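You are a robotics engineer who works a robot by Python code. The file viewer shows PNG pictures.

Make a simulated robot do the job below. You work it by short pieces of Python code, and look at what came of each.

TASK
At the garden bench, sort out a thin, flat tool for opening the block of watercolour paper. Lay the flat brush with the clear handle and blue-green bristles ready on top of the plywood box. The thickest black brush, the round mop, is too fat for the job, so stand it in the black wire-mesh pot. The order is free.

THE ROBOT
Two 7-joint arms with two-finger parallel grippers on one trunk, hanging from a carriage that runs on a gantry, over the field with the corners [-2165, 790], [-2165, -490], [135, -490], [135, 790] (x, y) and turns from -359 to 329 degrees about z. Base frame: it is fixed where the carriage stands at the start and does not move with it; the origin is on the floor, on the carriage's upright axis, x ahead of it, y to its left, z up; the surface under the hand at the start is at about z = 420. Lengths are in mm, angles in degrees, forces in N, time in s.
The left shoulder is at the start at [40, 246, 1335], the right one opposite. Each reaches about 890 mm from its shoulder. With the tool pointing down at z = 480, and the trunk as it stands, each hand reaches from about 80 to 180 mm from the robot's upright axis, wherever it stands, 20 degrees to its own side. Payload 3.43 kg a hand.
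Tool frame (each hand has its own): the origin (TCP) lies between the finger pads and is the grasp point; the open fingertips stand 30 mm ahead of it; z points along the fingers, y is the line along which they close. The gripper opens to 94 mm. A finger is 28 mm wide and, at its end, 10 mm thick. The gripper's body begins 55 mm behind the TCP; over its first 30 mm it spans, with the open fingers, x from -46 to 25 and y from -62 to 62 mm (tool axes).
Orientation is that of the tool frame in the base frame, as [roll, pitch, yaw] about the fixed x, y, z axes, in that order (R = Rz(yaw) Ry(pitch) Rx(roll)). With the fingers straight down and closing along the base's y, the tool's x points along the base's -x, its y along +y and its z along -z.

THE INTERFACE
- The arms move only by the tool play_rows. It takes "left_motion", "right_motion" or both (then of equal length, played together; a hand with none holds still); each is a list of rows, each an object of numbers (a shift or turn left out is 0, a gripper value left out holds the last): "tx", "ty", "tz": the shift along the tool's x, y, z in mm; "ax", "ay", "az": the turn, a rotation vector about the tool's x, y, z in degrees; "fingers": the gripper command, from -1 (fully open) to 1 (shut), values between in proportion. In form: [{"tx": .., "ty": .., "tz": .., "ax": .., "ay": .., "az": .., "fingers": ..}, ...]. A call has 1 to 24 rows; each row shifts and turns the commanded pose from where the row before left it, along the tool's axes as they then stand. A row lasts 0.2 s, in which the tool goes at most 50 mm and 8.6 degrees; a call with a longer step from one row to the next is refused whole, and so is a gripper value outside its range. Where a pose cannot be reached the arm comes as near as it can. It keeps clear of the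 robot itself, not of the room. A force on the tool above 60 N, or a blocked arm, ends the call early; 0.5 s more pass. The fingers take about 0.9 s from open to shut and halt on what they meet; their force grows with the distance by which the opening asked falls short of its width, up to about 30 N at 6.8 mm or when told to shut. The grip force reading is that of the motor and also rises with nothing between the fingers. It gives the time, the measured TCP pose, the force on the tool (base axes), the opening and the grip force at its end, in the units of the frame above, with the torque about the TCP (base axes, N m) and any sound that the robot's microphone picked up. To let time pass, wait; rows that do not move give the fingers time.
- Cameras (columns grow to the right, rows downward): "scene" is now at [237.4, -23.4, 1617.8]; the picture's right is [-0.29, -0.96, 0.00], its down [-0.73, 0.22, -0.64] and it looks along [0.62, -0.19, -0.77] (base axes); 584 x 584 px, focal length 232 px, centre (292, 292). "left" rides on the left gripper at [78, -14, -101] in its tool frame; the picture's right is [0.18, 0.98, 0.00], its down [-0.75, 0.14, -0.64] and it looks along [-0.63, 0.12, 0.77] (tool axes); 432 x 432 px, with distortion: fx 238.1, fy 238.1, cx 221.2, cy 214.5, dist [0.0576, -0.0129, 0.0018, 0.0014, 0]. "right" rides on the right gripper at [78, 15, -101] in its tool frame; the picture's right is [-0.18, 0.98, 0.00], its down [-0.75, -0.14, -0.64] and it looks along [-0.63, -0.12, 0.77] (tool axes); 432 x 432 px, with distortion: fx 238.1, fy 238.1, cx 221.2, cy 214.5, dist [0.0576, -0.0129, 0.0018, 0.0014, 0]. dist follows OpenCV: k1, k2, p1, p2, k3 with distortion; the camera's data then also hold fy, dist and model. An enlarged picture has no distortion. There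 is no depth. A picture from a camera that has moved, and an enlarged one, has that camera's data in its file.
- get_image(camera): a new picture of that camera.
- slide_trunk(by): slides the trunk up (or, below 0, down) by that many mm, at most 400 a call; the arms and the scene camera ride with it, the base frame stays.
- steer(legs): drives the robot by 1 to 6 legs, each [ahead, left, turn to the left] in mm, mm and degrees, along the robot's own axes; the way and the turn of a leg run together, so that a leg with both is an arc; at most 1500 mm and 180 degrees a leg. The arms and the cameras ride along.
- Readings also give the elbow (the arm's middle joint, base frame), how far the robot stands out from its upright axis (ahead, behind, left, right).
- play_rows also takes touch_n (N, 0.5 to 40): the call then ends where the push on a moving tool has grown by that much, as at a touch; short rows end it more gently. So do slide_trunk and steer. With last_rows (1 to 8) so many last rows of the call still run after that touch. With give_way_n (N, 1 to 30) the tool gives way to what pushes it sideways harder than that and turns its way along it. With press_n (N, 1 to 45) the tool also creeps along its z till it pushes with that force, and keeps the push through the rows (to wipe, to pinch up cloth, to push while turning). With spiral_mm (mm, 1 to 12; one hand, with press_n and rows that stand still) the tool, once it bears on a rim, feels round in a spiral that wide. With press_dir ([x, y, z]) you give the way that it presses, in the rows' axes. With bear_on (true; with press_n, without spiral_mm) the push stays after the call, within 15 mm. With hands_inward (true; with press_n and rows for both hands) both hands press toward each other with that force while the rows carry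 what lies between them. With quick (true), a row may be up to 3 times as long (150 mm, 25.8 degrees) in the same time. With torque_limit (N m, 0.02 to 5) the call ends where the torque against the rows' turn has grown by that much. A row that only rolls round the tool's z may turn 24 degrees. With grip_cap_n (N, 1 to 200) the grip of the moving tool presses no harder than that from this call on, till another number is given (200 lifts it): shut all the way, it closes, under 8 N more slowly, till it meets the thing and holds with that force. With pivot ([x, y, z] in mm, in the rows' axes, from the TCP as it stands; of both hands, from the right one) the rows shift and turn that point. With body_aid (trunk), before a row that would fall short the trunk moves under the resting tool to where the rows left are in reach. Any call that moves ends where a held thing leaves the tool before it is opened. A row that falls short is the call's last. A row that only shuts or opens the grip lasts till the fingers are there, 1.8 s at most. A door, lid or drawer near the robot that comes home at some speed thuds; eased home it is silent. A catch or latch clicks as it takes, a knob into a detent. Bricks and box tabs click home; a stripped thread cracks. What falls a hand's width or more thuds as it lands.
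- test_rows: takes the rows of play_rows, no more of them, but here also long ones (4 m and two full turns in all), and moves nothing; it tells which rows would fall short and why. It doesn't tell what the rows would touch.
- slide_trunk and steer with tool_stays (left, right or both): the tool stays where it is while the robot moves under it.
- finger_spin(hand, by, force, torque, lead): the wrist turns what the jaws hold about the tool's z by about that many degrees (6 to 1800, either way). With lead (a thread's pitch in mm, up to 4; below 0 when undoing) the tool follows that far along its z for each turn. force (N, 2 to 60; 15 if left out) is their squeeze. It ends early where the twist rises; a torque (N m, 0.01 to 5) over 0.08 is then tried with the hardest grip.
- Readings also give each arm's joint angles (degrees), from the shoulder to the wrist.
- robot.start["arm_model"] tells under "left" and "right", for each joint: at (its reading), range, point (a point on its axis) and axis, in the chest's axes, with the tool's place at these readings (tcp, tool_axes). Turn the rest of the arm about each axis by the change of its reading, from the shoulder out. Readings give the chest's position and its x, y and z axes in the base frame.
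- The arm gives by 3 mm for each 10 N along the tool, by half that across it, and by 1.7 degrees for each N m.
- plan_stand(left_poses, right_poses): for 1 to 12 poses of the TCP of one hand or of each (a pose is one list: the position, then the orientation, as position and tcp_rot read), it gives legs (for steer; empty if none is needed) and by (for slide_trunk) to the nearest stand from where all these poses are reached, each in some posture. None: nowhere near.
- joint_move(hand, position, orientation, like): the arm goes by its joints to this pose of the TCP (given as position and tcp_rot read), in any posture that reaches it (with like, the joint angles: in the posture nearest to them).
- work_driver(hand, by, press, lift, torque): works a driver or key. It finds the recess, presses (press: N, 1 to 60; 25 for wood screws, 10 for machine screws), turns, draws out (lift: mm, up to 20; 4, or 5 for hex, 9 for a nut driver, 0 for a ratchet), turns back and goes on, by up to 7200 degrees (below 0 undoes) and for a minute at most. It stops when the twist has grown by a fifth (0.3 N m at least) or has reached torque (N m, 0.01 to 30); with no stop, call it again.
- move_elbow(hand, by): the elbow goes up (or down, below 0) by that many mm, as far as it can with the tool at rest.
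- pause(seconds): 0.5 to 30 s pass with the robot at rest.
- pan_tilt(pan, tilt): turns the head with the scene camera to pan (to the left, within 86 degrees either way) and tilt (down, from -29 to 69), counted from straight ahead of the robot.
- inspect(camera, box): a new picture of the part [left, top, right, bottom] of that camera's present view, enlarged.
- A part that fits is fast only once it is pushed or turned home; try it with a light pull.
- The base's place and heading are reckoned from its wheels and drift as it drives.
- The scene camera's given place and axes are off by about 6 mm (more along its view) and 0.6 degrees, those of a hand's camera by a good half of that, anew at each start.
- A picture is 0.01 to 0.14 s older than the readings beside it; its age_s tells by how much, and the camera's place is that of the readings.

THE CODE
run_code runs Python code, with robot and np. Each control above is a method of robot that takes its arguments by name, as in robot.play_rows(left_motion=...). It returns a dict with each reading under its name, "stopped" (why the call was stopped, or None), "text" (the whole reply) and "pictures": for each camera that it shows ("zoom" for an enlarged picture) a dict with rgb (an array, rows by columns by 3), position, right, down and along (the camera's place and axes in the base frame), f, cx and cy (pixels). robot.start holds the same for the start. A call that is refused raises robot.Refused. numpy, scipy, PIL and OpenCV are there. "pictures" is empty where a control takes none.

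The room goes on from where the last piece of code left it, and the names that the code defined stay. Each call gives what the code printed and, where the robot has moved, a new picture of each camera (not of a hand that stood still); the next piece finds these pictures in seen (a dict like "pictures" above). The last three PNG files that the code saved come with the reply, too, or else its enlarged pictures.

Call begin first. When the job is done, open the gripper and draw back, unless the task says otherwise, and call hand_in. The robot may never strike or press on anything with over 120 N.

Request:
begin()

```text
The code runs in /workdir/runs/start0.
time: 0.0
left_position: [460.4, 51.2, 923.9]
left_tcp_rot: [-179.9, -0.1, 180.0]
left_ft_force: [-0.1, 0.6, -0.4]
left_ft_torque: [-0.01, -0.03, 0.02]
left_finger_gap: 94.0
left_grip_force: 0.0
left_joint angles: [13.2, -6.1, -24.1, 96.4, -0.3, -110.9, 25.1]
left_elbow: [144.6, 194.8, 1015.4]
right_position: [466.9, -431.2, 857.1]
right_tcp_rot: [179.9, 0.0, 180.0]
right_ft_force: [-1.6, 0.4, 0.2]
right_ft_torque: [0.03, 0.01, 0.0]
right_finger_gap: 94.3
right_grip_force: 0.1
right_joint angles: [11.3, 5.1, 22.3, 88.4, 2.3, -100.7, -25.1]
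right_elbow: [131.8, -288.7, 1012.1]
trunk travel left (down, up): [-488.0, 293.0]
robot x, y, heading: [-2.5, 1.3, 0.1]
stands out: [517.0, 94.0, 309.0, 492.0]
chest position: [0.1, -0.2, 1335.4]
chest axes: [[1.0, 0.0, 0.0], [0.0, 1.0, 0.0], [0.0, 0.0, 1.0]]
head pan, tilt: [-16.8, 49.9]
at 0 s; pictures: scene, right, left
```

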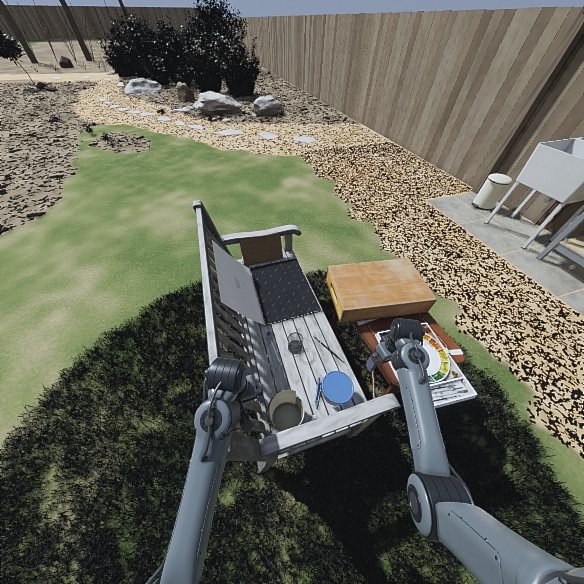

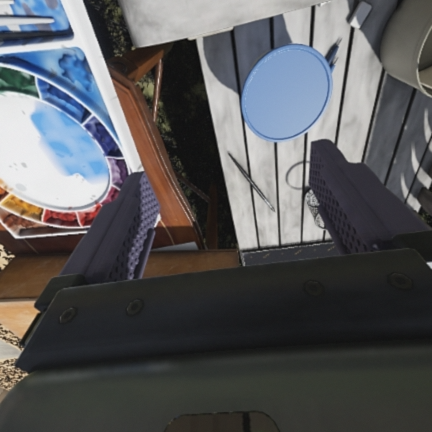

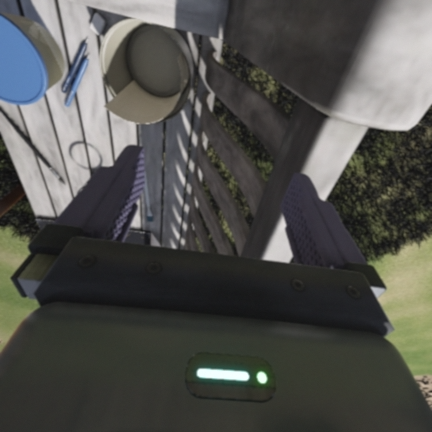

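```python
print(robot.start.keys())
print(robot.start['arm_model'])
for k,v in robot.start['pictures'].items():
    print(k,{a:b for a,b in v.items() if a!='rgb'})
r=robot.inspect(camera='scene',box=[240,300,380,440])
print(r['text'])
r=robot.inspect(camera='scene',box=[320,250,490,420])
print(r['text'])
r=robot.inspect(camera='scene',box=[190,190,350,350])
```

```text
dict_keys(['stopped', 'text', 'time', 'left_position', 'left_tcp_rot', 'left_ft_force', 'left_ft_torque', 'left_finger_gap', 'left_grip_force', 'left_joint angles', 'left_elbow', 'right_position', 'right_tcp_rot', 'right_ft_force', 'right_ft_torque', 'right_finger_gap', 'right_grip_force', 'right_joint angles', 'right_elbow', 'trunk travel left (down, up)', 'robot x, y, heading', 'stands out', 'chest position', 'chest axes', 'head pan, tilt', 'pictures', 'arm_model'])
{'left': {'at': [13.16, -6.11, -24.08, 96.43, -0.29, -110.91, 25.07], 'range': [[-66.0, 170.0], [-23.0, 147.0], [-147.0, 147.0], [2.0, 144.0], [-84.0, 84.0], [-115.0, 115.0], [-172.0, 172.0]], 'point': [[40.0, 173.2, 0.0], [40.0, 246.2, 0.0], [63.0, 235.4, -98.4], [144.2, 197.4, -320.2], [394.4, 82.0, -248.4], [460.5, 51.0, -220.5], [460.5, 51.0, -275.5]], 'axis': [[0.0, -1.0, 0.0], [0.9738, 0.0, 0.2276], [-0.2263, 0.1065, 0.9682], [-0.4194, -0.9078, 0.0018], [-0.3234, 0.1513, 0.9341], [-0.4237, -0.9058, 0.0], [-0.0001, 0.0001, 1.0]], 'slides': [False, False, False, False, False, False, False], 'tcp': [460.5, 51.0, -410.5], 'tool_axes': [[-1.0, 0.0, -0.0001], [0.0, 1.0, -0.0001], [0.0001, -0.0001, -1.0]]}, 'right': {'at': [11.26, 5.08, 22.27, 88.36, 2.31, -100.69, -25.07], 'range': [[-66.0, 170.0], [-23.0, 147.0], [-147.0, 147.0], [2.0, 144.0], [-84.0, 84.0], [-115.0, 115.0], [-172.0, 172.0]], 'point': [[40.0, -173.2, 0.0], [40.0, -246.2, 0.0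], [59.8, -255.2, -99.3], [134.1, -288.0, -324.3], [395.8, -397.9, -302.5], [465.4, -430.5, -288.0], [465.4, -430.4, -343.0]], 'axis': [[0.0, -1.0, 0.0], [-0.9807, 0.0, -0.1953], [0.1945, -0.0885, -0.9769], [-0.3877, -0.9218, 0.0063], [0.1686, -0.0777, -0.9826], [-0.4239, -0.9057, -0.0011], [0.0005, 0.001, -1.0]], 'slides': [False, False, False, False, False, False, False], 'tcp': [465.5, -430.3, -478.0], 'tool_axes': [[-1.0, 0.0001, -0.0005], [0.0001, 1.0, 0.001], [0.0005, 0.001, -1.0]]}}
scene {'position': array([ 237.4,  -23.4, 1617.8]), 'right': array([-0.2893, -0.9572,  0.    ]), 'down': array([-0.7324,  0.2213, -0.6439]), 'along': array([ 0.6164, -0.1863, -0.7651]), 'f': 231.8, 'cx': 292.0, 'cy': 292.0, 'age_s': 0.019}
right {'position': array([ 388.3, -415.5,  957.9]), 'right': array([0.1841, 0.9829, 0.0012]), 'down': array([ 0.7539, -0.142 ,  0.6414]), 'along': array([ 0.6306, -0.1172, -0.7672]), 'f': 238.1, 'cx': 221.2, 'cy': 214.5, 'fy': 238.1, 'dist': array([ 0.0576, -0.0129,  0.0018,  0.0014,  0.    ]), 'model': 'radial', 'age_s': 0.014}
left {'position': array([ 382.9,   38.2, 1025.5]), 'right': array([-0.1841,  0.9829, -0.0019]), 'down': array([0.7536, 0.1424, 0.6418]), 'along': array([ 0.6311,  0.1167, -0.7669]), 'f': 238.1, 'cx': 221.2, 'cy': 214.5, 'fy': 238.1, 'dist': array([ 0.0576, -0.0129,  0.0018,  0.0014,  0.    ]), 'model': 'radial', 'age_s': 0.035}
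4.17 times; it has an f, cx and cy of its own
3.44 times; it has an f, cx and cy of its own
at 0 s; pictures: 002_zoom.png, 003_zoom.png, 004_zoom.png
```

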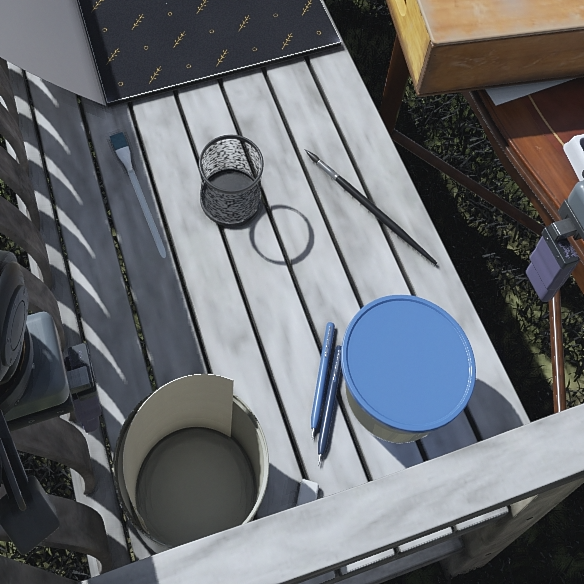

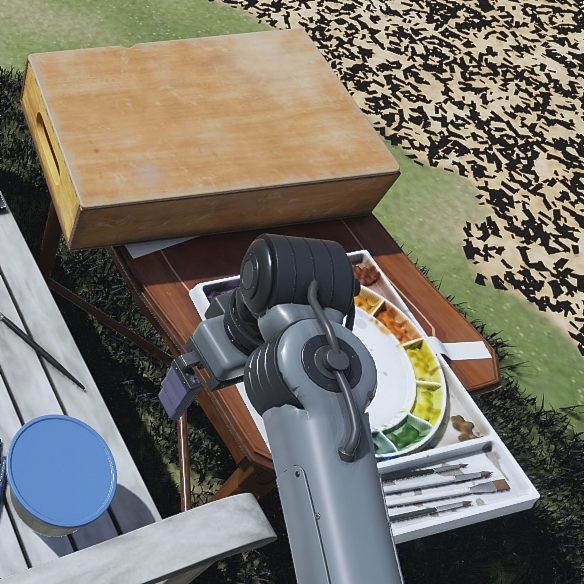

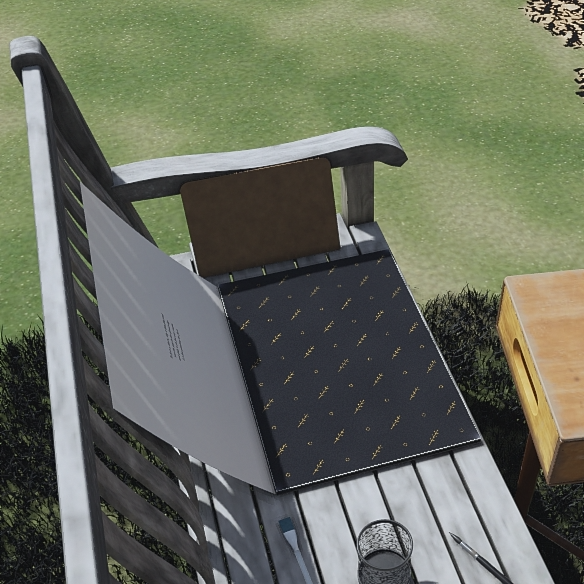

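```python
r=robot.inspect(camera='scene',box=[420,365,485,415])
r=robot.inspect(camera='scene',box=[300,325,355,380])
r=robot.inspect(camera='scene',box=[255,320,310,375])
print({a:b for a,b in r['pictures']['zoom'].items() if a!='rgb'})
```

```text
{'position': array([ 237.4,  -23.4, 1617.8]), 'right': array([-0.2893, -0.9572,  0.    ]), 'down': array([-0.7324,  0.2213, -0.6439]), 'along': array([ 0.6164, -0.1863, -0.7651]), 'f': 2461.4, 'cx': 392.9, 'cy': -297.3, 'age_s': 0.019}
at 0 s; pictures: 005_zoom.png, 006_zoom.png, 007_zoom.png
```

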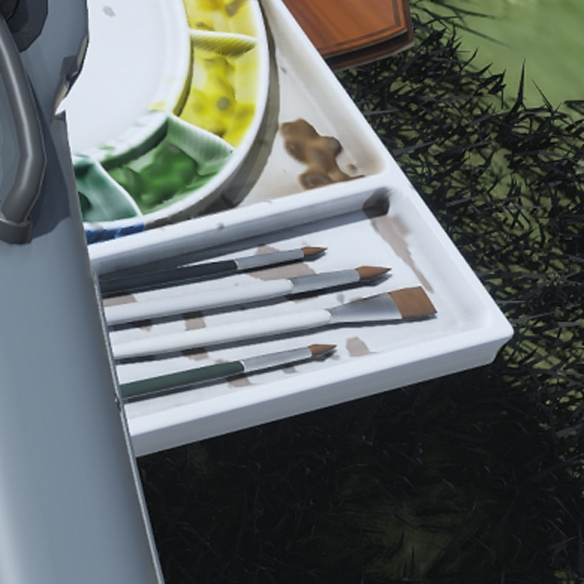

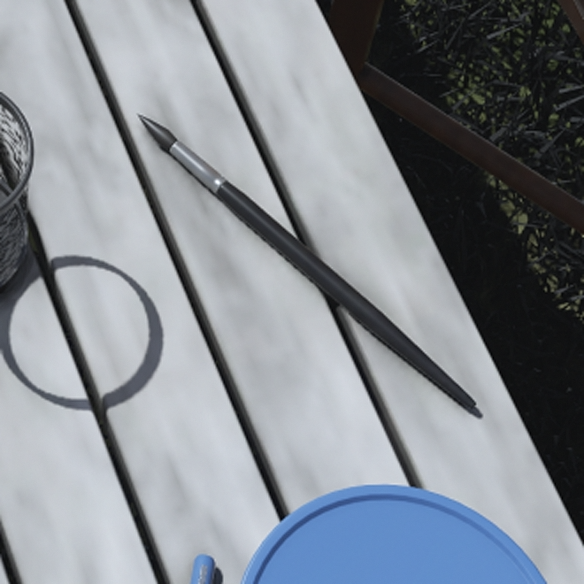

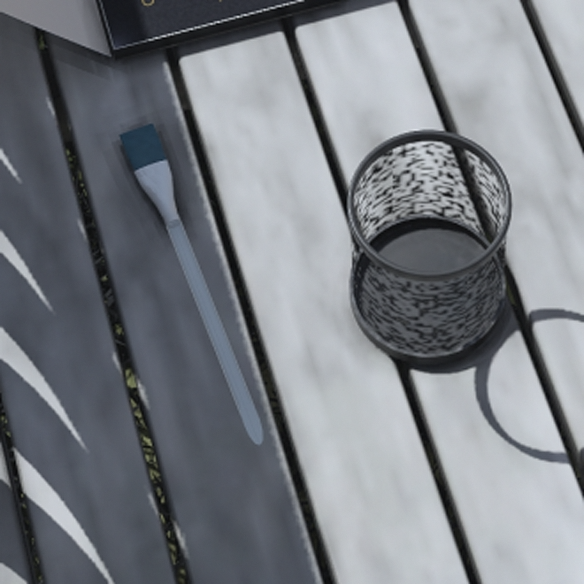

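```python
import cv2
from scipy.spatial.transform import Rotation as Rot
from PIL import Image, ImageDraw
def ray(p,u,v):
    if p.get('dist') is not None:
        K=np.array([[p['f'],0,p['cx']],[0,p.get('fy',p['f']),p['cy']],[0,0,1]])
        x,y=cv2.undistortPoints(np.array([[[u,v]]],float),K,np.array(p['dist']))[0,0]
    else:
        x=(u-p['cx'])/p['f']; y=(v-p['cy'])/p.get('fy',p['f'])
    d=np.array(p['along'])+x*np.array(p['right'])+y*np.array(p['down'])
    return np.array(p['position'],float), d/np.linalg.norm(d)
def onz(p,u,v,z):
    o,d=ray(p,u,v); return o+d*(z-o[2])/d[2]
def proj(p,P):
    q=np.array(P,float)-p['position']
    c=np.array([q@p['right'],q@p['down'],q@p['along']])
    if p.get('dist') is not None:
        K=np.array([[p['f'],0,p['cx']],[0,p.get('fy',p['f']),p['cy']],[0,0,1]])
        return cv2.projectPoints(c[None],np.zeros(3),np.zeros(3),K,np.array(p['dist']))[0][0,0]
    return np.array([p['cx']+p['f']*c[0]/c[2],p['cy']+p.get('fy',p['f'])*c[1]/c[2]])
def tri(*obs):
    A=np.zeros((3,3));b=np.zeros(3);rs=[]
    for p,u,v in obs:
        o,d=ray(p,u,v);M=np.eye(3)-np.outer(d,d);A+=M;b+=M@o;rs.append((o,M))
    X=np.linalg.solve(A,b)
    return X,[float(np.linalg.norm(M@(X-o))) for o,M in rs]
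np.set_printoptions(precision=1,suppress=True)
S0=robot.start['pictures']['scene'];R0=robot.start['pictures']['right'];L0=robot.start['pictures']['left']
def zb(box,u,v,n=584):
    return box[0]+u*(box[2]-box[0])/n, box[1]+v*(box[3]-box[1])/n
b1=[300,325,355,380];b2=[255,320,310,375]
print('mop tip',onz(S0,*zb(b1,138,114),425),'end',onz(S0,*zb(b1,476,406),425))
print('mop tip tri',tri((S0,*zb(b1,138,114)),(R0,274,211),(L0,63,182)))
print('mop end tri',tri((S0,*zb(b1,476,406)),(R0,228,152)))
print('flat tip',onz(S0,*zb(b2,137,128),423),'end',onz(S0,*zb(b2,258,443),423))
print('pot base',onz(S0,*zb(b2,428,290),420))
for z in (500,510,520,530):print('pot top',onz(S0,*zb(b2,429,204),z), np.linalg.norm(onz(S0,*zb(b2,348,204),z)-onz(S0,*zb(b2,511,204),z)))
b3=[320,250,490,420]
for z in (550,600,650,700):print([onz(S0,*zb(b3,*q),z) for q in [(29,55),(302,29),(399,171),(80,207)]])
print('blue lid',tri((S0,338,387),(R0,287,92)))
```

```text
mop tip [ 845.5 -334.5  425. ] end [ 640.4 -440.1  425. ]
mop tip tri (array([ 845.6, -342.4,  420.7]), [7.051809321455415, 2.486218176217909, 4.8327746144096055])
mop end tri (array([ 646.3, -446.2,  407.7]), [0.006438770887986096, 0.006438770888126919])
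flat tip [946.2 -89.6 423. ] end [ 750.8 -107.2  423. ]
pot base [ 807.8 -215.3  420. ]
pot top [ 814.8 -217.1  500. ] 82.59316463602552
pot top [ 809.7 -215.3  510. ] 81.854274274279
pot top [ 804.5 -213.6  520. ] 81.11538391253247
pot top [ 799.3 -211.9  530. ] 80.37649355078597
[array([1243.8, -580.6,  550. ]), array([ 1155.6, -1131.1,   550. ]), array([  796.5, -1074.1,   550. ]), array([ 884.9, -521.6,  550. ])]
[array([1196.6, -554.5,  600. ]), array([ 1112.6, -1079.2,   600. ]), array([  770.3, -1024.9,   600. ]), array([ 854.6, -498.3,  600. ])]
[array([1149.5, -528.5,  650. ]), array([ 1069.6, -1027.4,   650. ]), array([ 744.1, -975.7,  650. ]), array([ 824.3, -475. ,  650. ])]
[array([1102.4, -502.4,  700. ]), array([1026.6, -975.5,  700. ]), array([ 718. , -926.5,  700. ]), array([ 793.9, -451.6,  700. ])]
blue lid (array([ 510.2, -327.1,  522.3]), [2.682063125221615, 2.6820631252215636])
at 0 s; pictures: none, as the robot has not moved
```

```python
def save(p,name,scale=1):
    im=Image.fromarray(p['rgb'])
    if scale!=1: im=im.resize((int(im.width*scale),int(im.height*scale)),Image.LANCZOS)
    im.save(name)
Z0=robot.inspect(camera='scene',box=[180,300,400,520])['pictures']['zoom']
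Z0b=robot.inspect(camera='scene',box=[320,250,490,420])['pictures']['zoom']
Z0c=robot.inspect(camera='scene',box=[240,300,380,440])['pictures']['zoom']
Z0d=robot.inspect(camera='scene',box=[190,190,350,350])['pictures']['zoom']
save(Z0,'z0.png')
r=robot.slide_trunk(by=100)
print(r['text'])
r=robot.steer(legs=[[0,-350,0]])
print(r['text'])
```

```text
time: 1.8
left_position: [459.4, 50.4, 1023.6]
left_tcp_rot: [-179.9, -0.1, 180.0]
left_ft_force: [0.4, -0.1, 0.2]
left_ft_torque: [0.0, -0.02, 0.0]
left_finger_gap: 94.0
left_grip_force: 0.1
left_joint angles: [13.2, -6.2, -24.0, 96.5, -0.4, -111.0, 25.2]
left_elbow: [143.5, 197.1, 1115.2]
right_position: [465.4, -429.9, 956.8]
right_tcp_rot: [179.9, 0.0, 180.0]
right_ft_force: [0.9, -0.1, -0.1]
right_ft_torque: [-0.02, 0.03, 0.01]
right_finger_gap: 94.3
right_grip_force: 0.0
right_joint angles: [11.3, 5.1, 22.2, 88.5, 2.6, -100.9, -25.3]
right_elbow: [133.6, -285.7, 1106.4]
trunk travel left (down, up): [-588.0, 193.0]
robot x, y, heading: [-2.5, 1.3, 0.1]
stands out: [517.0, 94.0, 309.0, 492.0]
chest position: [0.2, -0.5, 1433.6]
chest axes: [[1.0, 0.0, -0.0001], [0.0, 1.0, 0.0], [0.0001, 0.0, 1.0]]
head pan, tilt: [-16.8, 49.9]
time: 3.9
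left_position: [461.1, -299.9, 1023.2]
left_tcp_rot: [-179.9, -0.1, -179.7]
left_ft_force: [-0.4, -0.6, 0.0]
left_ft_torque: [-0.01, 0.01, -0.01]
left_finger_gap: 94.0
left_grip_force: 0.0
left_joint angles: [13.2, -6.1, -24.1, 96.6, -0.4, -111.1, 25.2]
left_elbow: [144.2, -150.2, 1113.3]
right_position: [466.8, -780.7, 958.3]
right_tcp_rot: [179.9, 0.0, -179.8]
right_ft_force: [0.3, -0.6, 0.6]
right_ft_torque: [0.06, 0.0, 0.01]
right_finger_gap: 94.3
right_grip_force: 0.1
right_joint angles: [11.3, 5.1, 22.3, 88.5, 2.6, -100.9, -25.3]
right_elbow: [134.5, -638.8, 1110.4]
trunk travel left (down, up): [-587.0, 194.0]
robot x, y, heading: [1.8, -350.7, 0.0]
stands out: [517.0, 94.0, 308.0, 494.0]
chest position: [1.1, -352.0, 1433.7]
chest axes: [[1.0, 0.0032, 0.0], [-0.0032, 1.0, -0.0015], [0.0, 0.0015, 1.0]]
head pan, tilt: [-16.8, 49.9]
at 4 s; pictures: scene, right, left, z0.png
```

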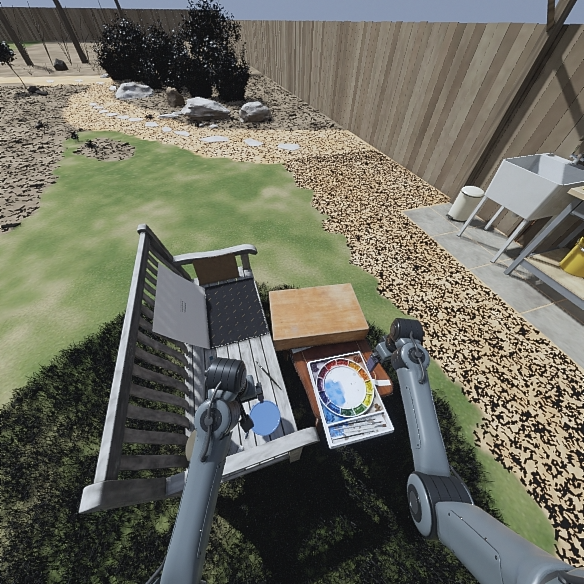

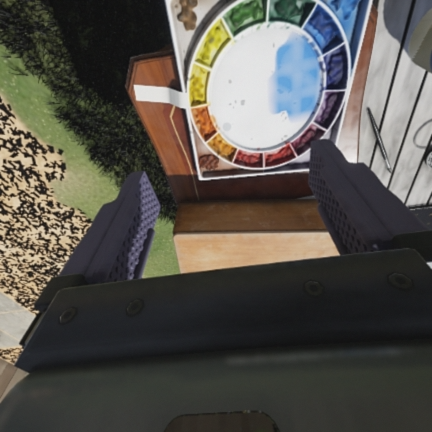

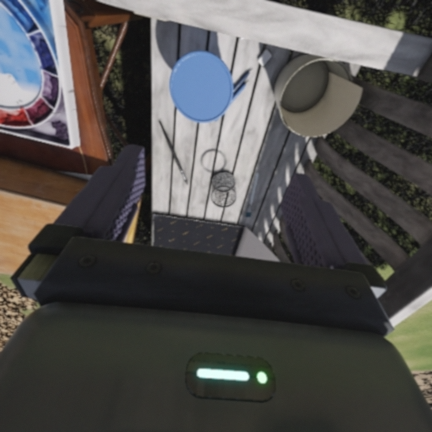

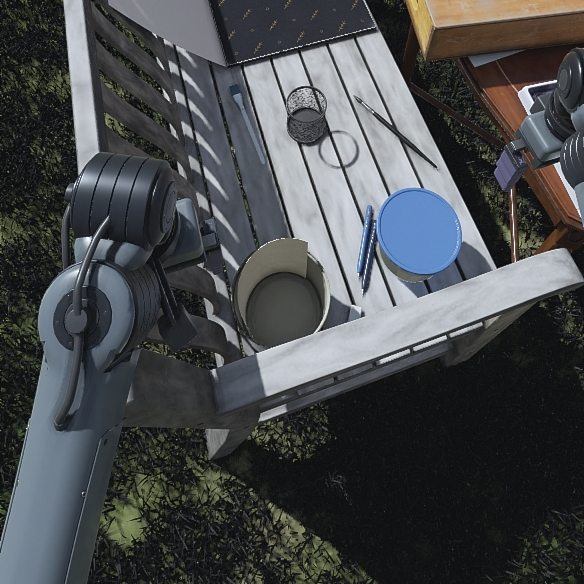

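```python
S1,R1,L1=seen['scene'],seen['right'],seen['left']
Z1a=robot.inspect(camera='scene',box=[250,270,400,420])['pictures']['zoom']
Z1b=robot.inspect(camera='scene',box=[305,375,400,470])['pictures']['zoom']
Z1c=robot.inspect(camera='scene',box=[60,215,360,515])['pictures']['zoom']
```

```text
at 4 s; pictures: 015_zoom.png, 016_zoom.png, 017_zoom.png
```

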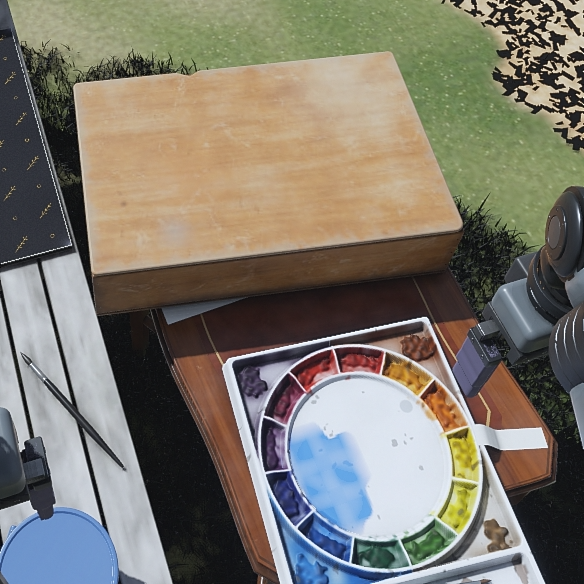

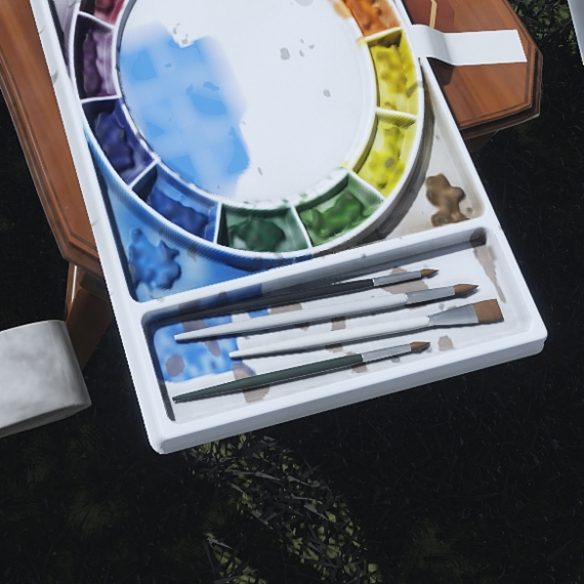

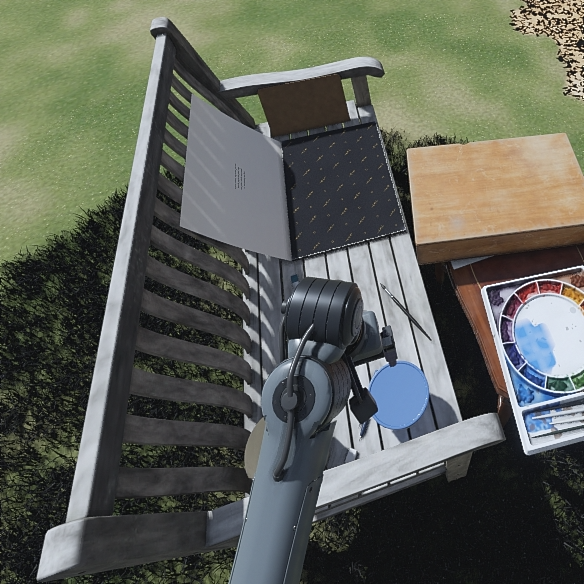

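```python
for a,b in [((29,55),(75,86)),((302,29),(391,52)),((399,171),(462,229)),((80,207),(92,274))]:
    print('box',tri((Z0b,*a),(Z1a,*b)))
print('box low',tri((Z0b,70,249),(Z1a,97,315)))
print('mop tip',tri((Z0c,305,149),(Z1a,20,352)))
print('mop end',tri((Z0c,438,265),(Z1a,125,468)))
print('back top far',tri((Z0d,25,40),(Z1c,161,20)))
print('pad corner',tri((Z0d,480,440),(Z1c,408,231)))
print('pad corner L',tri((Z0d,276,491),(Z1c,291,260)))
print('cover corner',tri((Z0d,113,408),(Z1c,180,227)))
print('cover corner far',tri((Z0d,80,180),(Z1c,192,94)))
print('armrest tip',tri((Z0b,255,495),(Z1b,62,321)))
print('armrest root',tri((Z0,211,369),(Z1c,207,511)))
print('blue lid',tri((Z0c,408,363),(Z1c,399,395)))
print('flat tip',tri((Z0c,117,134),(Z1c,294,276)))
for z in (850,900,950):print('rail',onz(Z1c,85,515,z),onz(Z1c,161,30,z), onz(Z0,85,100,z))
for z in (520,560,600):print('bucket',onz(Z0c,192,465,z),onz(L1,318,96,z))
```

```text
box (array([1085.3, -494.4,  714.8]), [2.353981915505656, 2.353981915505892])
box (array([1020.5, -969.3,  705.6]), [1.0453609223402949, 1.0453609223406368])
box (array([ 713.2, -920.7,  705.5]), [1.6612800386453306, 1.6612800386456528])
box (array([ 784.5, -446.2,  711.5]), [2.1965897272987527, 2.1965897272987096])
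box low (array([ 777.7, -445.2,  613.6]), [2.669164848208435, 2.669164848208629])
mop tip (array([ 838.6, -332.7,  434.8]), [1.583425564761394, 1.5834255647614108])
mop end (array([ 635.9, -439.5,  427.3]), [1.8937700783604172, 1.8937700783604103])
back top far (array([1658.9,  142.6,  904.2]), [1.6291159640566941, 1.6291159640568393])
pad corner (array([1005.8, -454.3,  406.1]), [3.956796463081673, 3.9567964630817936])
pad corner L (array([983.7, -87. , 446.6]), [1.7657615977923986, 1.7657615977922292])
cover corner (array([983.2, 105.2, 737.9]), [2.291124257237044, 2.291124257236862])
cover corner far (array([1484.8,  109. ,  740.2]), [2.7873210660977956, 2.7873210660972467])
armrest tip (array([ 399.6, -527.3,  583.6]), [1.7499218679405466, 1.7499218679406567])
armrest root (array([394.7,  49.4, 648.5]), [1.7340806311740298, 1.7340806311739465])
blue lid (array([ 510.8, -326.7,  521.9]), [2.372146154846722, 2.372146154846662])
flat tip (array([934.1, -89.9, 437.2]), [2.5431277390688347, 2.5431277390687583])
rail [410.9 143.3 850. ] [1690.3  169.5  850. ] [729.8 138.1 850. ]
rail [400.9 113.4 900. ] [1606.5  138.1  900. ] [697.7 127.5 900. ]
rail [390.9  83.6 950. ] [1522.7  106.7  950. ] [665.6 117.  950. ]
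bucket [484. -71. 520.] [487.2 -68.1 520. ]
bucket [475.  -69.3 560. ] [480.3 -84.3 560. ]
bucket [466.  -67.6 600. ] [ 473.4 -100.6  600. ]
at 4 s; pictures: none, as the robot has not moved
```

```python
from scipy.optimize import least_squares
AM=robot.start['arm_model']
def fk(hand,q,cp=np.zeros(3),cR=np.eye(3)):
    m=AM[hand];R=np.eye(3);t=np.zeros(3);pts=[]
    for i in range(7):
        p=np.array(m['point'][i]);a=np.array(m['axis'][i]);a=a/np.linalg.norm(a)
        pts.append(R@p+t)
        Ri=Rot.from_rotvec(a*np.radians(q[i]-m['at'][i])).as_matrix()
        t=R@(p-Ri@p)+t;R=R@Ri
    T=R@np.array(m['tcp'])+t;TR=R@np.array(m['tool_axes']).T
    return cR@T+cp,cR@TR,[cR@p+cp for p in pts]
def ik(hand,P,R,cp,cR,q0,w=0.02):
    rg=np.array(AM[hand]['range']);q0=np.clip(q0,rg[:,0]+2,rg[:,1]-2)
    def f(q):
        T,TR,_=fk(hand,q,cp,cR)
        return np.r_[T-P,3*np.degrees(Rot.from_matrix(TR@R.T).as_rotvec()),w*(q-q0)]
    s=least_squares(f,q0,bounds=(rg[:,0]+1,rg[:,1]-1))
    return s.x,np.linalg.norm(s.fun[:6])
def Rz(a):return Rot.from_euler('z',a,degrees=True).as_matrix()
def Ry(a):return Rot.from_euler('y',a,degrees=True).as_matrix()
def toolR(az,pitch=0):
    # az: direction of -x_tool when pointing down; pitch: fingers swung toward az
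    return Rz(az)@Ry(-pitch)@np.diag([-1.,1,-1])
def rpy(R):return [float(a) for a in Rot.from_matrix(R).as_euler('xyz',degrees=True)]
def Rof(e):return Rot.from_euler('xyz',e,degrees=True).as_matrix()
poses={'flat':([860,-98,455],toolR(5)),'flatup':([800,-150,800],toolR(5)),'box':([870,-620,740],toolR(-40)),'mop':([775,-368,455],toolR(27)),'mopup':([760,-330,700],toolR(15,30)),'potup':([825,-215,700],toolR(0,65)),'pot':([825,-215,575],toolR(0,65))}
print(robot.plan_stand(left_poses=[list(map(float,p))+rpy(R) for p,R in poses.values()])['text'])
for h,y0,zc in [(-45,-400,1000),(-60,-350,1050),(-75,-300,1080),(-90,-250,1100)]:
    cp=np.array([130,y0,zc]);cR=Rz(h);q=np.array(AM['left']['at']);q[1]=30
    print('heading',h,'shoulder',cR@[40,246,0]+cp)
    for k,(P,R) in poses.items():
        qq,e=ik('left',np.array(P),R,cp,cR,q)
        pts=fk('left',qq,cp,cR)[2]
        print('  ',k,round(e,1),qq,'elbow',pts[3],'d',np.linalg.norm(pts[5]-pts[1]).round())
```

```text
legs: [[134.7, -74.2, 0.0], [0.0, 0.0, -60.0]]
by: -500.0
heading -45 shoulder [ 332.2 -254.3 1000. ]
   flat 0.0 [ 13.7  27.6  58.4  51.9 -14.5 -82.2   2.1] elbow [ 519.5 -186.2  724.1] d 655.0
   flatup 79.6 [  11.8   17.9   55.7  116.3    0.  -114.    -7.6] elbow [ 481.4 -221.   695.9] d 423.0
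   box 0.0 [  56.     8.7    7.9   53.1   -5.3 -109.6   -1.6] elbow [ 579.8 -423.3  838.9] d 654.0
   mop 0.0 [  9.9   5.4  27.9  79.1  12.5 -90.4  31.1] elbow [ 425.7 -281.5  673.9] d 579.0
   mopup 0.0 [  -8.1   27.6   13.7  125.4   19.1 -105.1   36. ] elbow [ 439.8 -130.3  701.9] d 376.0
   potup 0.0 [-29.   17.9  36.9 122.8   1.1 -47.5  33.5] elbow [325.7 -75.1 710.8] d 390.0
   pot 0.0 [-34.4  29.8  16.1 105.2  22.7 -32.1  41. ] elbow [358.5 -31.8 743.8] d 472.0
heading -60 shoulder [ 363.  -261.6 1050. ]
   flat 0.0 [  2.2  27.7  75.7  48.3 -17.4 -75.1   4.4] elbow [ 532.3 -185.7  764.7] d 661.0
   flatup 63.9 [   3.9   13.6   73.9  118.9    0.  -114.    -9.3] elbow [ 472.7 -233.5  729.1] d 410.0
   box 0.0 [  44.3   17.6   18.5   62.    -3.1 -109.    -2.4] elbow [ 582.5 -417.7  841.9] d 632.0
   mop 0.0 [  5.5   4.   44.7  76.7   9.2 -83.4  33.1] elbow [ 430.2 -286.   717.3] d 587.0
   mopup 0.0 [-23.7  22.   25.9 126.7  22.6 -97.6  39.4] elbow [ 434.7 -106.4  755.7] d 369.0
   potup 0.0 [-42.4  11.4  40.1 121.1  14.1 -39.7  35.5] elbow [336.5 -42.1 791.4] d 398.0
   pot 0.0 [-44.6  27.4  16.   99.8  35.2 -28.4  49.2] elbow [411.6 -17.9 817.5] d 492.0
heading -75 shoulder [ 378. -275. 1080.]
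   flat 0.0 [ -8.2  28.1  92.4  41.6 -19.9 -68.8   6.6] elbow [ 548.  -186.   798.9] d 673.0
   flatup 52.5 [  -0.3   11.3   91.5  118.3    0.  -114.   -11.5] elbow [ 471.6 -247.2  754. ] d 413.0
   box 0.0 [  34.2   25.1   32.5   66.7   -1.1 -108.2   -4.1] elbow [ 580.9 -417.6  847. ] d 619.0
   mop 0.0 [  3.2   3.7  61.8  74.1   5.8 -78.9  34.4] elbow [ 434.7 -294.8  745.1] d 596.0
   mopup 0.0 [-31.9  12.2  37.7 126.3  26.8 -92.1  37.8] elbow [ 426.2 -104.7  789.3] d 370.0
   potup 0.0 [-22.1  97.4 -80.9 114.   73.6 -71.4 113.7] elbow [ 709.  -196.1 1090.4] d 411.0
   pot 0.0 [-52.4  25.   15.   94.4  44.5 -29.   59.7] elbow [466.3 -21.4 870.9] d 509.0
heading -90 shoulder [ 376. -290. 1100.]
   flat 0.1 [-19.5  30.6 108.7  27.2 -19.3 -60.4   5.7] elbow [ 574.  -188.1  842.6] d 691.0
   flatup 43.0 [  -3.9   11.6  108.7  114.6    0.  -114.   -13.3] elbow [ 473.2 -257.9  775.5] d 431.0
   box 0.0 [  24.5   31.7   49.3   67.2   -0.3 -106.5   -6. ] elbow [ 574.6 -422.7  857.6] d 618.0
   mop 0.0 [  1.7   5.5  79.1  69.8   2.4 -75.5  35.5] elbow [ 439.1 -305.7  766. ] d 610.0
   mopup 0.0 [-31.9   0.4  52.  124.1  29.1 -87.6  32. ] elbow [ 403.  -127.4  802.4] d 381.0
   potup 0.1 [-26.6  94.6 -88.7 111.5  60.3 -78.1 143.4] elbow [ 716.4 -288.8 1095.9] d 429.0
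   pot 0.0 [-58.3  22.2  13.6  88.3  50.1 -32.2  71.9] elbow [511.1 -41.4 910.9] d 529.0
at 4 s; pictures: scene
```

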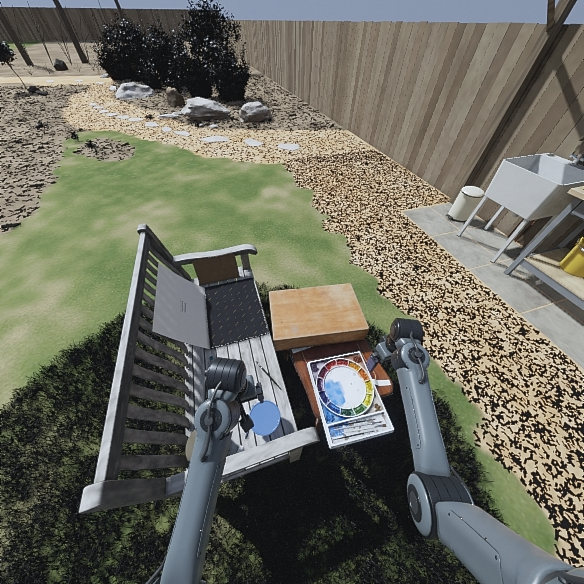

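```python
def show(r,hand='left'):
    print('stopped',r['stopped'],'| t',r['time'],'| pos',r[hand+'_position'],'rot',r[hand+'_tcp_rot'],'F',r[hand+'_ft_force'],'gap',r[hand+'_finger_gap'],'grip',r[hand+'_grip_force'])
    print('   q',r[hand+'_joint angles'],'elbow',r[hand+'_elbow'],'chest',r['chest position'],'base',r['robot x, y, heading'])
    known=set(robot.start.keys())
    extra=[l for l in r['text'].split('\n') if l.split(':')[0] not in known]
    if extra: print('   ',extra)
r=robot.steer(legs=[[125,60,0],[0,0,-70]]);show(r)
r=robot.pan_tilt(pan=-20,tilt=62)
save(r['pictures']['scene'],'right_side.png') if r['pictures'] else print('nopic')
r=robot.pan_tilt(pan=68,tilt=55);show(r);show(r,'right')
```

```text
stopped None | t 8.3 | pos [337.8, -704.1, 1024.7] rot [179.9, 0.0, 110.5] F [0.0, 0.1, 0.0] gap 94.0 grip 0.0
   q [13.2, -6.2, -24.0, 96.6, -0.4, -111.1, 25.2] elbow [362.1, -356.3, 1115.2] chest [129.3, -289.6, 1432.4] base [130.4, -288.8, -69.3]
nopic
stopped None | t 11.5 | pos [338.5, -702.8, 1024.5] rot [179.9, 0.0, 110.5] F [0.6, -0.9, 0.0] gap 94.0 grip 0.1
   q [13.2, -6.2, -24.0, 96.6, -0.4, -111.1, 25.2] elbow [367.1, -354.9, 1114.1] chest [129.1, -289.6, 1432.4] base [130.4, -288.8, -69.3]
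stopped None | t 11.5 | pos [-111.5, -875.8, 957.5] rot [179.9, 0.1, 110.5] F [0.0, 0.1, 0.1] gap 94.3 grip 0.1
   q [11.3, 5.1, 22.2, 88.5, 2.6, -100.9, -25.3] elbow [-95.8, -517.8, 1111.6] chest [129.1, -289.6, 1432.4] base [130.4, -288.8, -69.3]
at 11 s; pictures: scene, right, left
```

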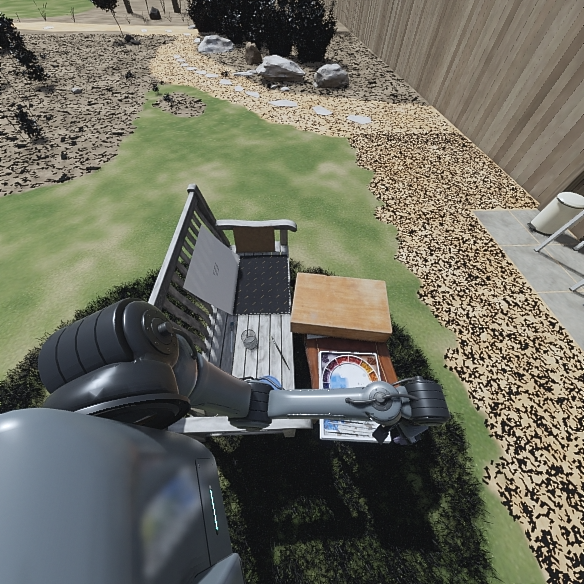

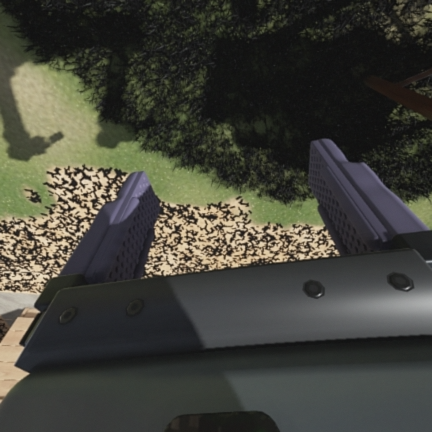

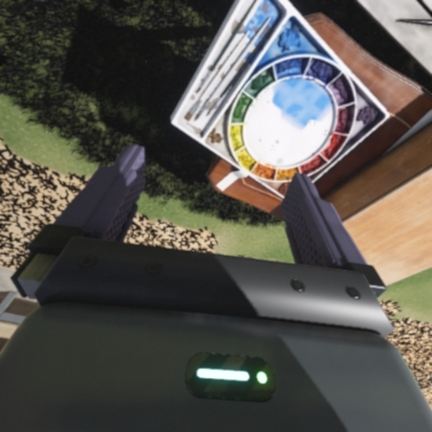

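```python
last=r
def cur(hand='left'):
    return np.array(last[hand+'_position'],float),Rof(last[hand+'_tcp_rot'])
def mkrows(way,hand='left',step=30,ang=6,start=None):
    P0,R0_=cur(hand) if start is None else start
    rows=[]
    for P1,R1_ in way:
        P1=np.array(P1,float);R1_=R0_ if R1_ is None else R1_
        rv=Rot.from_matrix(R0_.T@R1_).as_rotvec()
        n=int(max(1,np.ceil(np.linalg.norm(P1-P0)/step),np.ceil(np.degrees(np.linalg.norm(rv))/ang)))
        Rc=R0_
        for i in range(n):
            t=Rc.T@((P1-P0)/n);a=np.degrees(rv/n)
            rows.append(dict(tx=float(t[0]),ty=float(t[1]),tz=float(t[2]),ax=float(a[0]),ay=float(a[1]),az=float(a[2])))
            Rc=Rc@Rot.from_rotvec(rv/n).as_matrix()
        P0,R0_=P1,R1_
    return rows
def go(way,hand='left',step=30,ang=6,test=True,**kw):
    global last
    rows=mkrows(way,hand,step,ang)
    for i in range(0,len(rows),24):
        last=robot.play_rows(**{hand+'_motion':rows[i:i+24]},**kw)
        if last['stopped']: break
    show(last,hand);return last
def tst(way,hand='left',step=50,ang=8):
    rows=mkrows(way,hand,step,ang)
    print(len(rows),robot.test_rows(**{hand+'_motion':rows[:24]})['text'])
def trunk(by,**kw):
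    global last
    last=robot.slide_trunk(by=float(by),**kw);show(last);return last
way=[([720,-480,1000],toolR(-30)),([830,-140,920],toolR(5))]
tst(way)
```

```text
17 left hand would fall short: row 5, 6, 7, 8, 9, 10, 11, 12, 13 (row 5: the arm would meet the robot's body; short by 50.0 mm and 4.0 degrees; another posture of the arm reaches the last pose; with body_aid the robot looks for a place from which the rows are in reach)
at 11 s; pictures: scene
```

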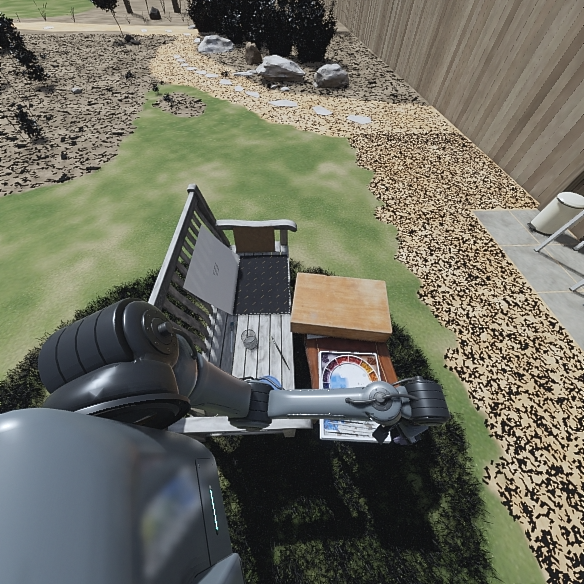

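```python
for way in ([([560,-720,970],toolR(-50)),([780,-520,940],toolR(-30)),([850,-300,920],toolR(-10)),([840,-140,900],toolR(5))],
            [([600,-740,1000],toolR(-50)),([830,-520,980],toolR(-30)),([880,-300,950],toolR(-10)),([850,-140,900],toolR(5))]):
    tst(way)
```

```text
20 every row is in reach
22 every row is in reach
at 11 s; pictures: scene
```

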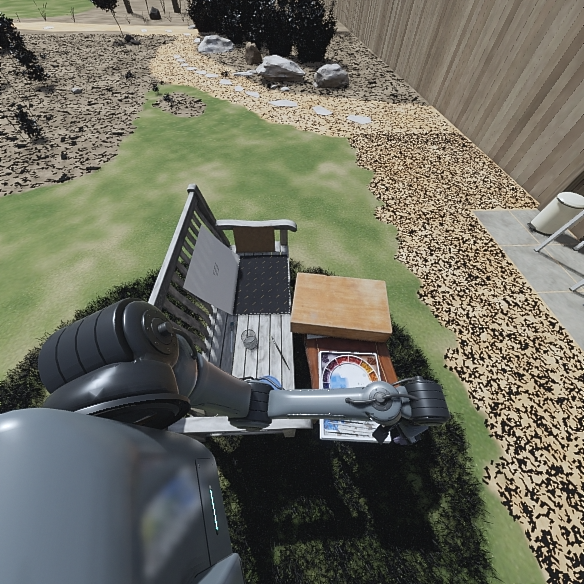

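```python
go([([600,-740,1000],toolR(-50)),([830,-520,980],toolR(-30)),([860,-320,900],toolR(-10)),([830,-170,860],toolR(5))],step=40)
```

```text
stopped None | t 17.3 | pos [829.4, -171.3, 858.7] rot [-179.6, -0.2, -175.3] F [0.3, -0.5, 0.2] gap 94.0 grip 0.1
   q [3.2, 12.3, 78.0, 72.6, 3.6, -85.3, -7.6] elbow [477.7, -227.7, 1110.3] chest [129.1, -289.8, 1432.4] base [130.4, -288.8, -69.3]
    ["left joints allow a turn about the tool's z of: [320.0, -300.0]"]
at 17 s; pictures: scene, left
```

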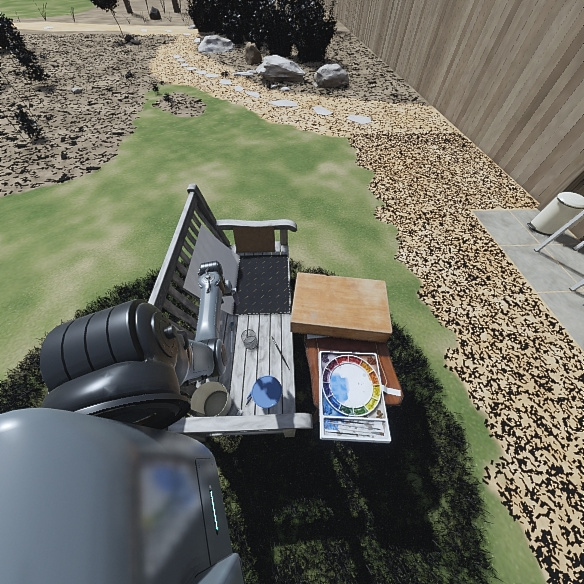

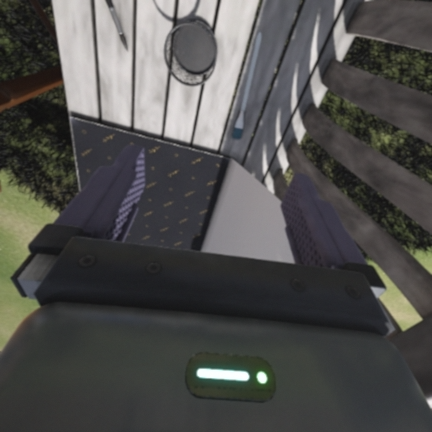

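```python
La=robot.inspect(camera='left',box=[90,0,290,200])['pictures']['zoom']
S2=robot.inspect(camera='scene',box=[215,300,315,400])['pictures']['zoom']
go([([740,-220,850],toolR(5))])
trunk(-170)
Lb=robot.inspect(camera='left',box=[60,0,330,270])['pictures']['zoom']
```

```text
stopped None | t 18.5 | pos [741.1, -221.2, 851.6] rot [179.7, 0.2, -174.8] F [0.2, 0.0, -1.3] gap 94.0 grip 0.1
   q [-1.1, -3.5, 71.1, 90.2, 7.1, -86.3, -3.4] elbow [380.2, -243.4, 1094.2] chest [129.2, -289.6, 1432.4] base [130.4, -288.8, -69.3]
    ["left joints allow a turn about the tool's z of: [330.0, -310.0]"]
stopped None | t 21.1 | pos [741.3, -220.0, 680.7] rot [179.7, 0.1, -174.8] F [0.5, 0.3, 0.5] gap 94.0 grip 0.0
   q [-1.2, -3.4, 71.8, 90.0, 3.5, -86.2, -0.5] elbow [383.6, -240.4, 925.4] chest [127.7, -290.7, 1265.0] base [130.4, -288.8, -69.3]
at 21 s; pictures: scene, right, left, 032_zoom.png, 033_zoom.png, 036_zoom.png
```

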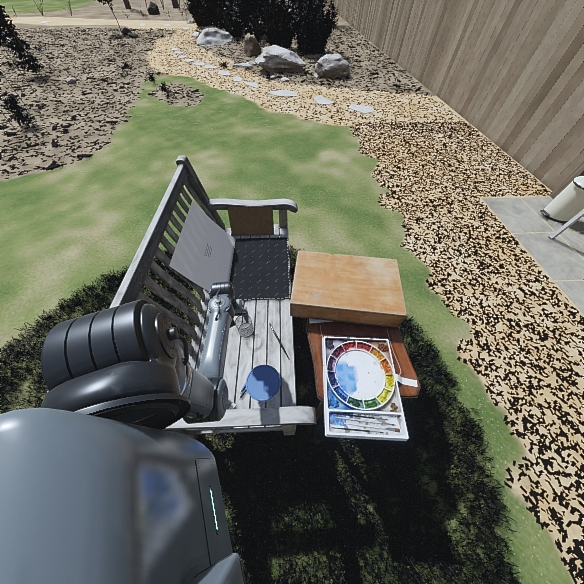

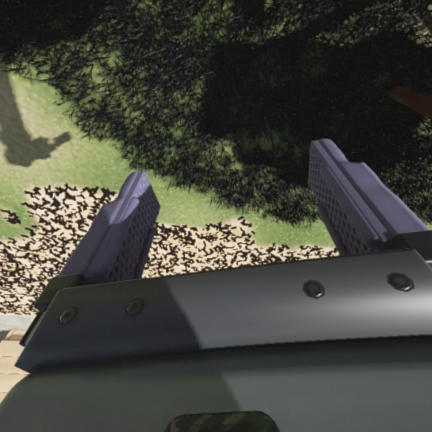

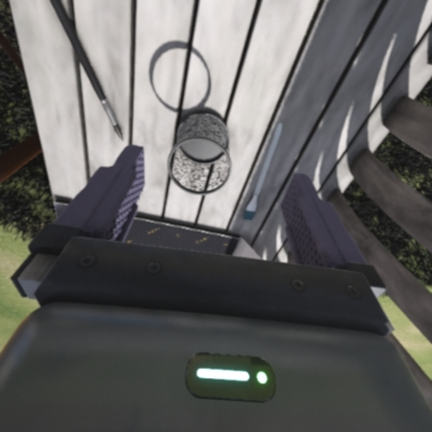

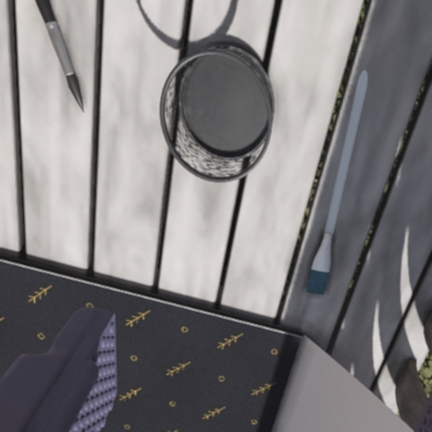

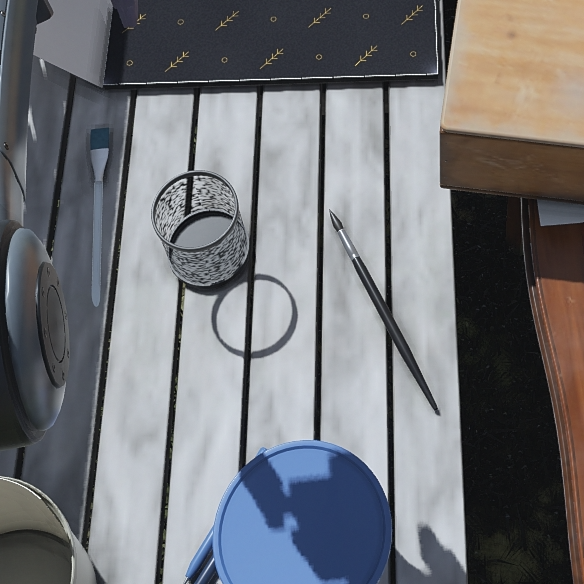

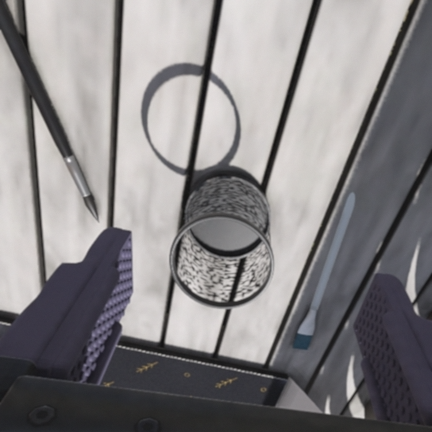

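```python
print('flat end',tri((La,365,70),(Lb,353,192)), tri((La,365,70),(Lb,353,192),(S2,96,306)))
print('flat tip',tri((La,315,293),(Lb,300,348)), tri((La,315,293),(Lb,300,348),(S2,100,128)))
print('flat neck',tri((La,328,233),(Lb,313,309)), tri((La,328,233),(Lb,313,309),(S2,99,181)))
print('mop tip',tri((La,84,112),(Lb,99,222)), tri((La,84,112),(Lb,99,222),(S2,329,208)))
print('mop ferrule',tri((La,50,22),(Lb,68,157)), tri((La,50,22),(Lb,68,157),(S2,356,257)))
print('pot rim',tri((La,217,115),(Lb,222,261)), tri((La,217,115),(Lb,222,261),(S2,195,210)))
print('mop end',onz(S2,437,410,428))
go([([800,-108,640],toolR(5))])
last=robot.play_rows(left_motion=[{'fingers':0.1}]);show(last)
Lc=robot.inspect(camera='left',box=[110,20,330,240])['pictures']['zoom']
```

```text
flat end (array([ 763.2, -119.1,  413.5]), [0.36266837712122163, 0.36266837712123534]) (array([ 763.5, -109.6,  391.4]), [6.193430272242738, 6.2323008108281535, 10.306302081973865])
flat tip (array([ 957. , -102. ,  417.1]), [0.5325943791740894, 0.5325943791741105]) (array([950.9, -98.4, 421. ]), [5.755083968482746, 6.470546945212536, 12.060996636545028])
flat neck (array([ 894.1, -109. ,  421.1]), [0.895217963347385, 0.8952179633473667]) (array([ 891.5, -103.6,  417.4]), [5.204509603100665, 7.1953999140957725, 12.367492876410056])
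mop tip (array([ 855.1, -345.5,  418.7]), [0.7527319393477903, 0.7527319393478263]) (array([ 846.8, -339.4,  432. ]), [5.753094666943004, 3.052623335873986, 7.772198675799189])
mop ferrule (array([ 800.1, -371.6,  422.7]), [0.36791969808568414, 0.367919698085636]) (array([ 795. , -367.3,  428.6]), [4.832019549089006, 3.40158808275519, 8.023958157735374])
pot rim (array([ 814.6, -226.5,  508.7]), [0.9149979530789276, 0.9149979530789826]) (array([ 808.7, -222.8,  516.8]), [4.90697988232816, 5.276703473783119, 9.321805646136031])
mop end [ 634.5 -441.1  428. ]
stopped None | t 22.6 | pos [799.6, -106.5, 639.8] rot [179.8, 0.0, -174.7] F [0.5, 0.3, 0.3] gap 94.0 grip 0.0
   q [-0.1, 12.2, 86.5, 65.0, -2.8, -77.1, -9.1] elbow [466.4, -206.9, 940.6] chest [127.6, -290.6, 1264.9] base [130.4, -288.8, -69.3]
    ["left joints allow a turn about the tool's z of: [320.0, -290.0]"]
stopped None | t 23.8 | pos [798.9, -107.5, 640.5] rot [179.8, 0.0, -174.7] F [-0.6, -0.1, -0.2] gap 42.5 grip 0.0
   q [-0.1, 12.1, 86.4, 65.1, -2.8, -77.1, -9.0] elbow [468.8, -206.3, 940.0] chest [127.6, -290.6, 1264.9] base [130.4, -288.8, -69.3]
    ['left_mean force: [0.14, 0.11, -0.37]', 'right_mean force: [0.03, 0.0, -0.22]', "left joints allow a turn about the tool's z of: [320.0, -290.0]"]
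at 24 s; pictures: scene, left, 040_zoom.png
```

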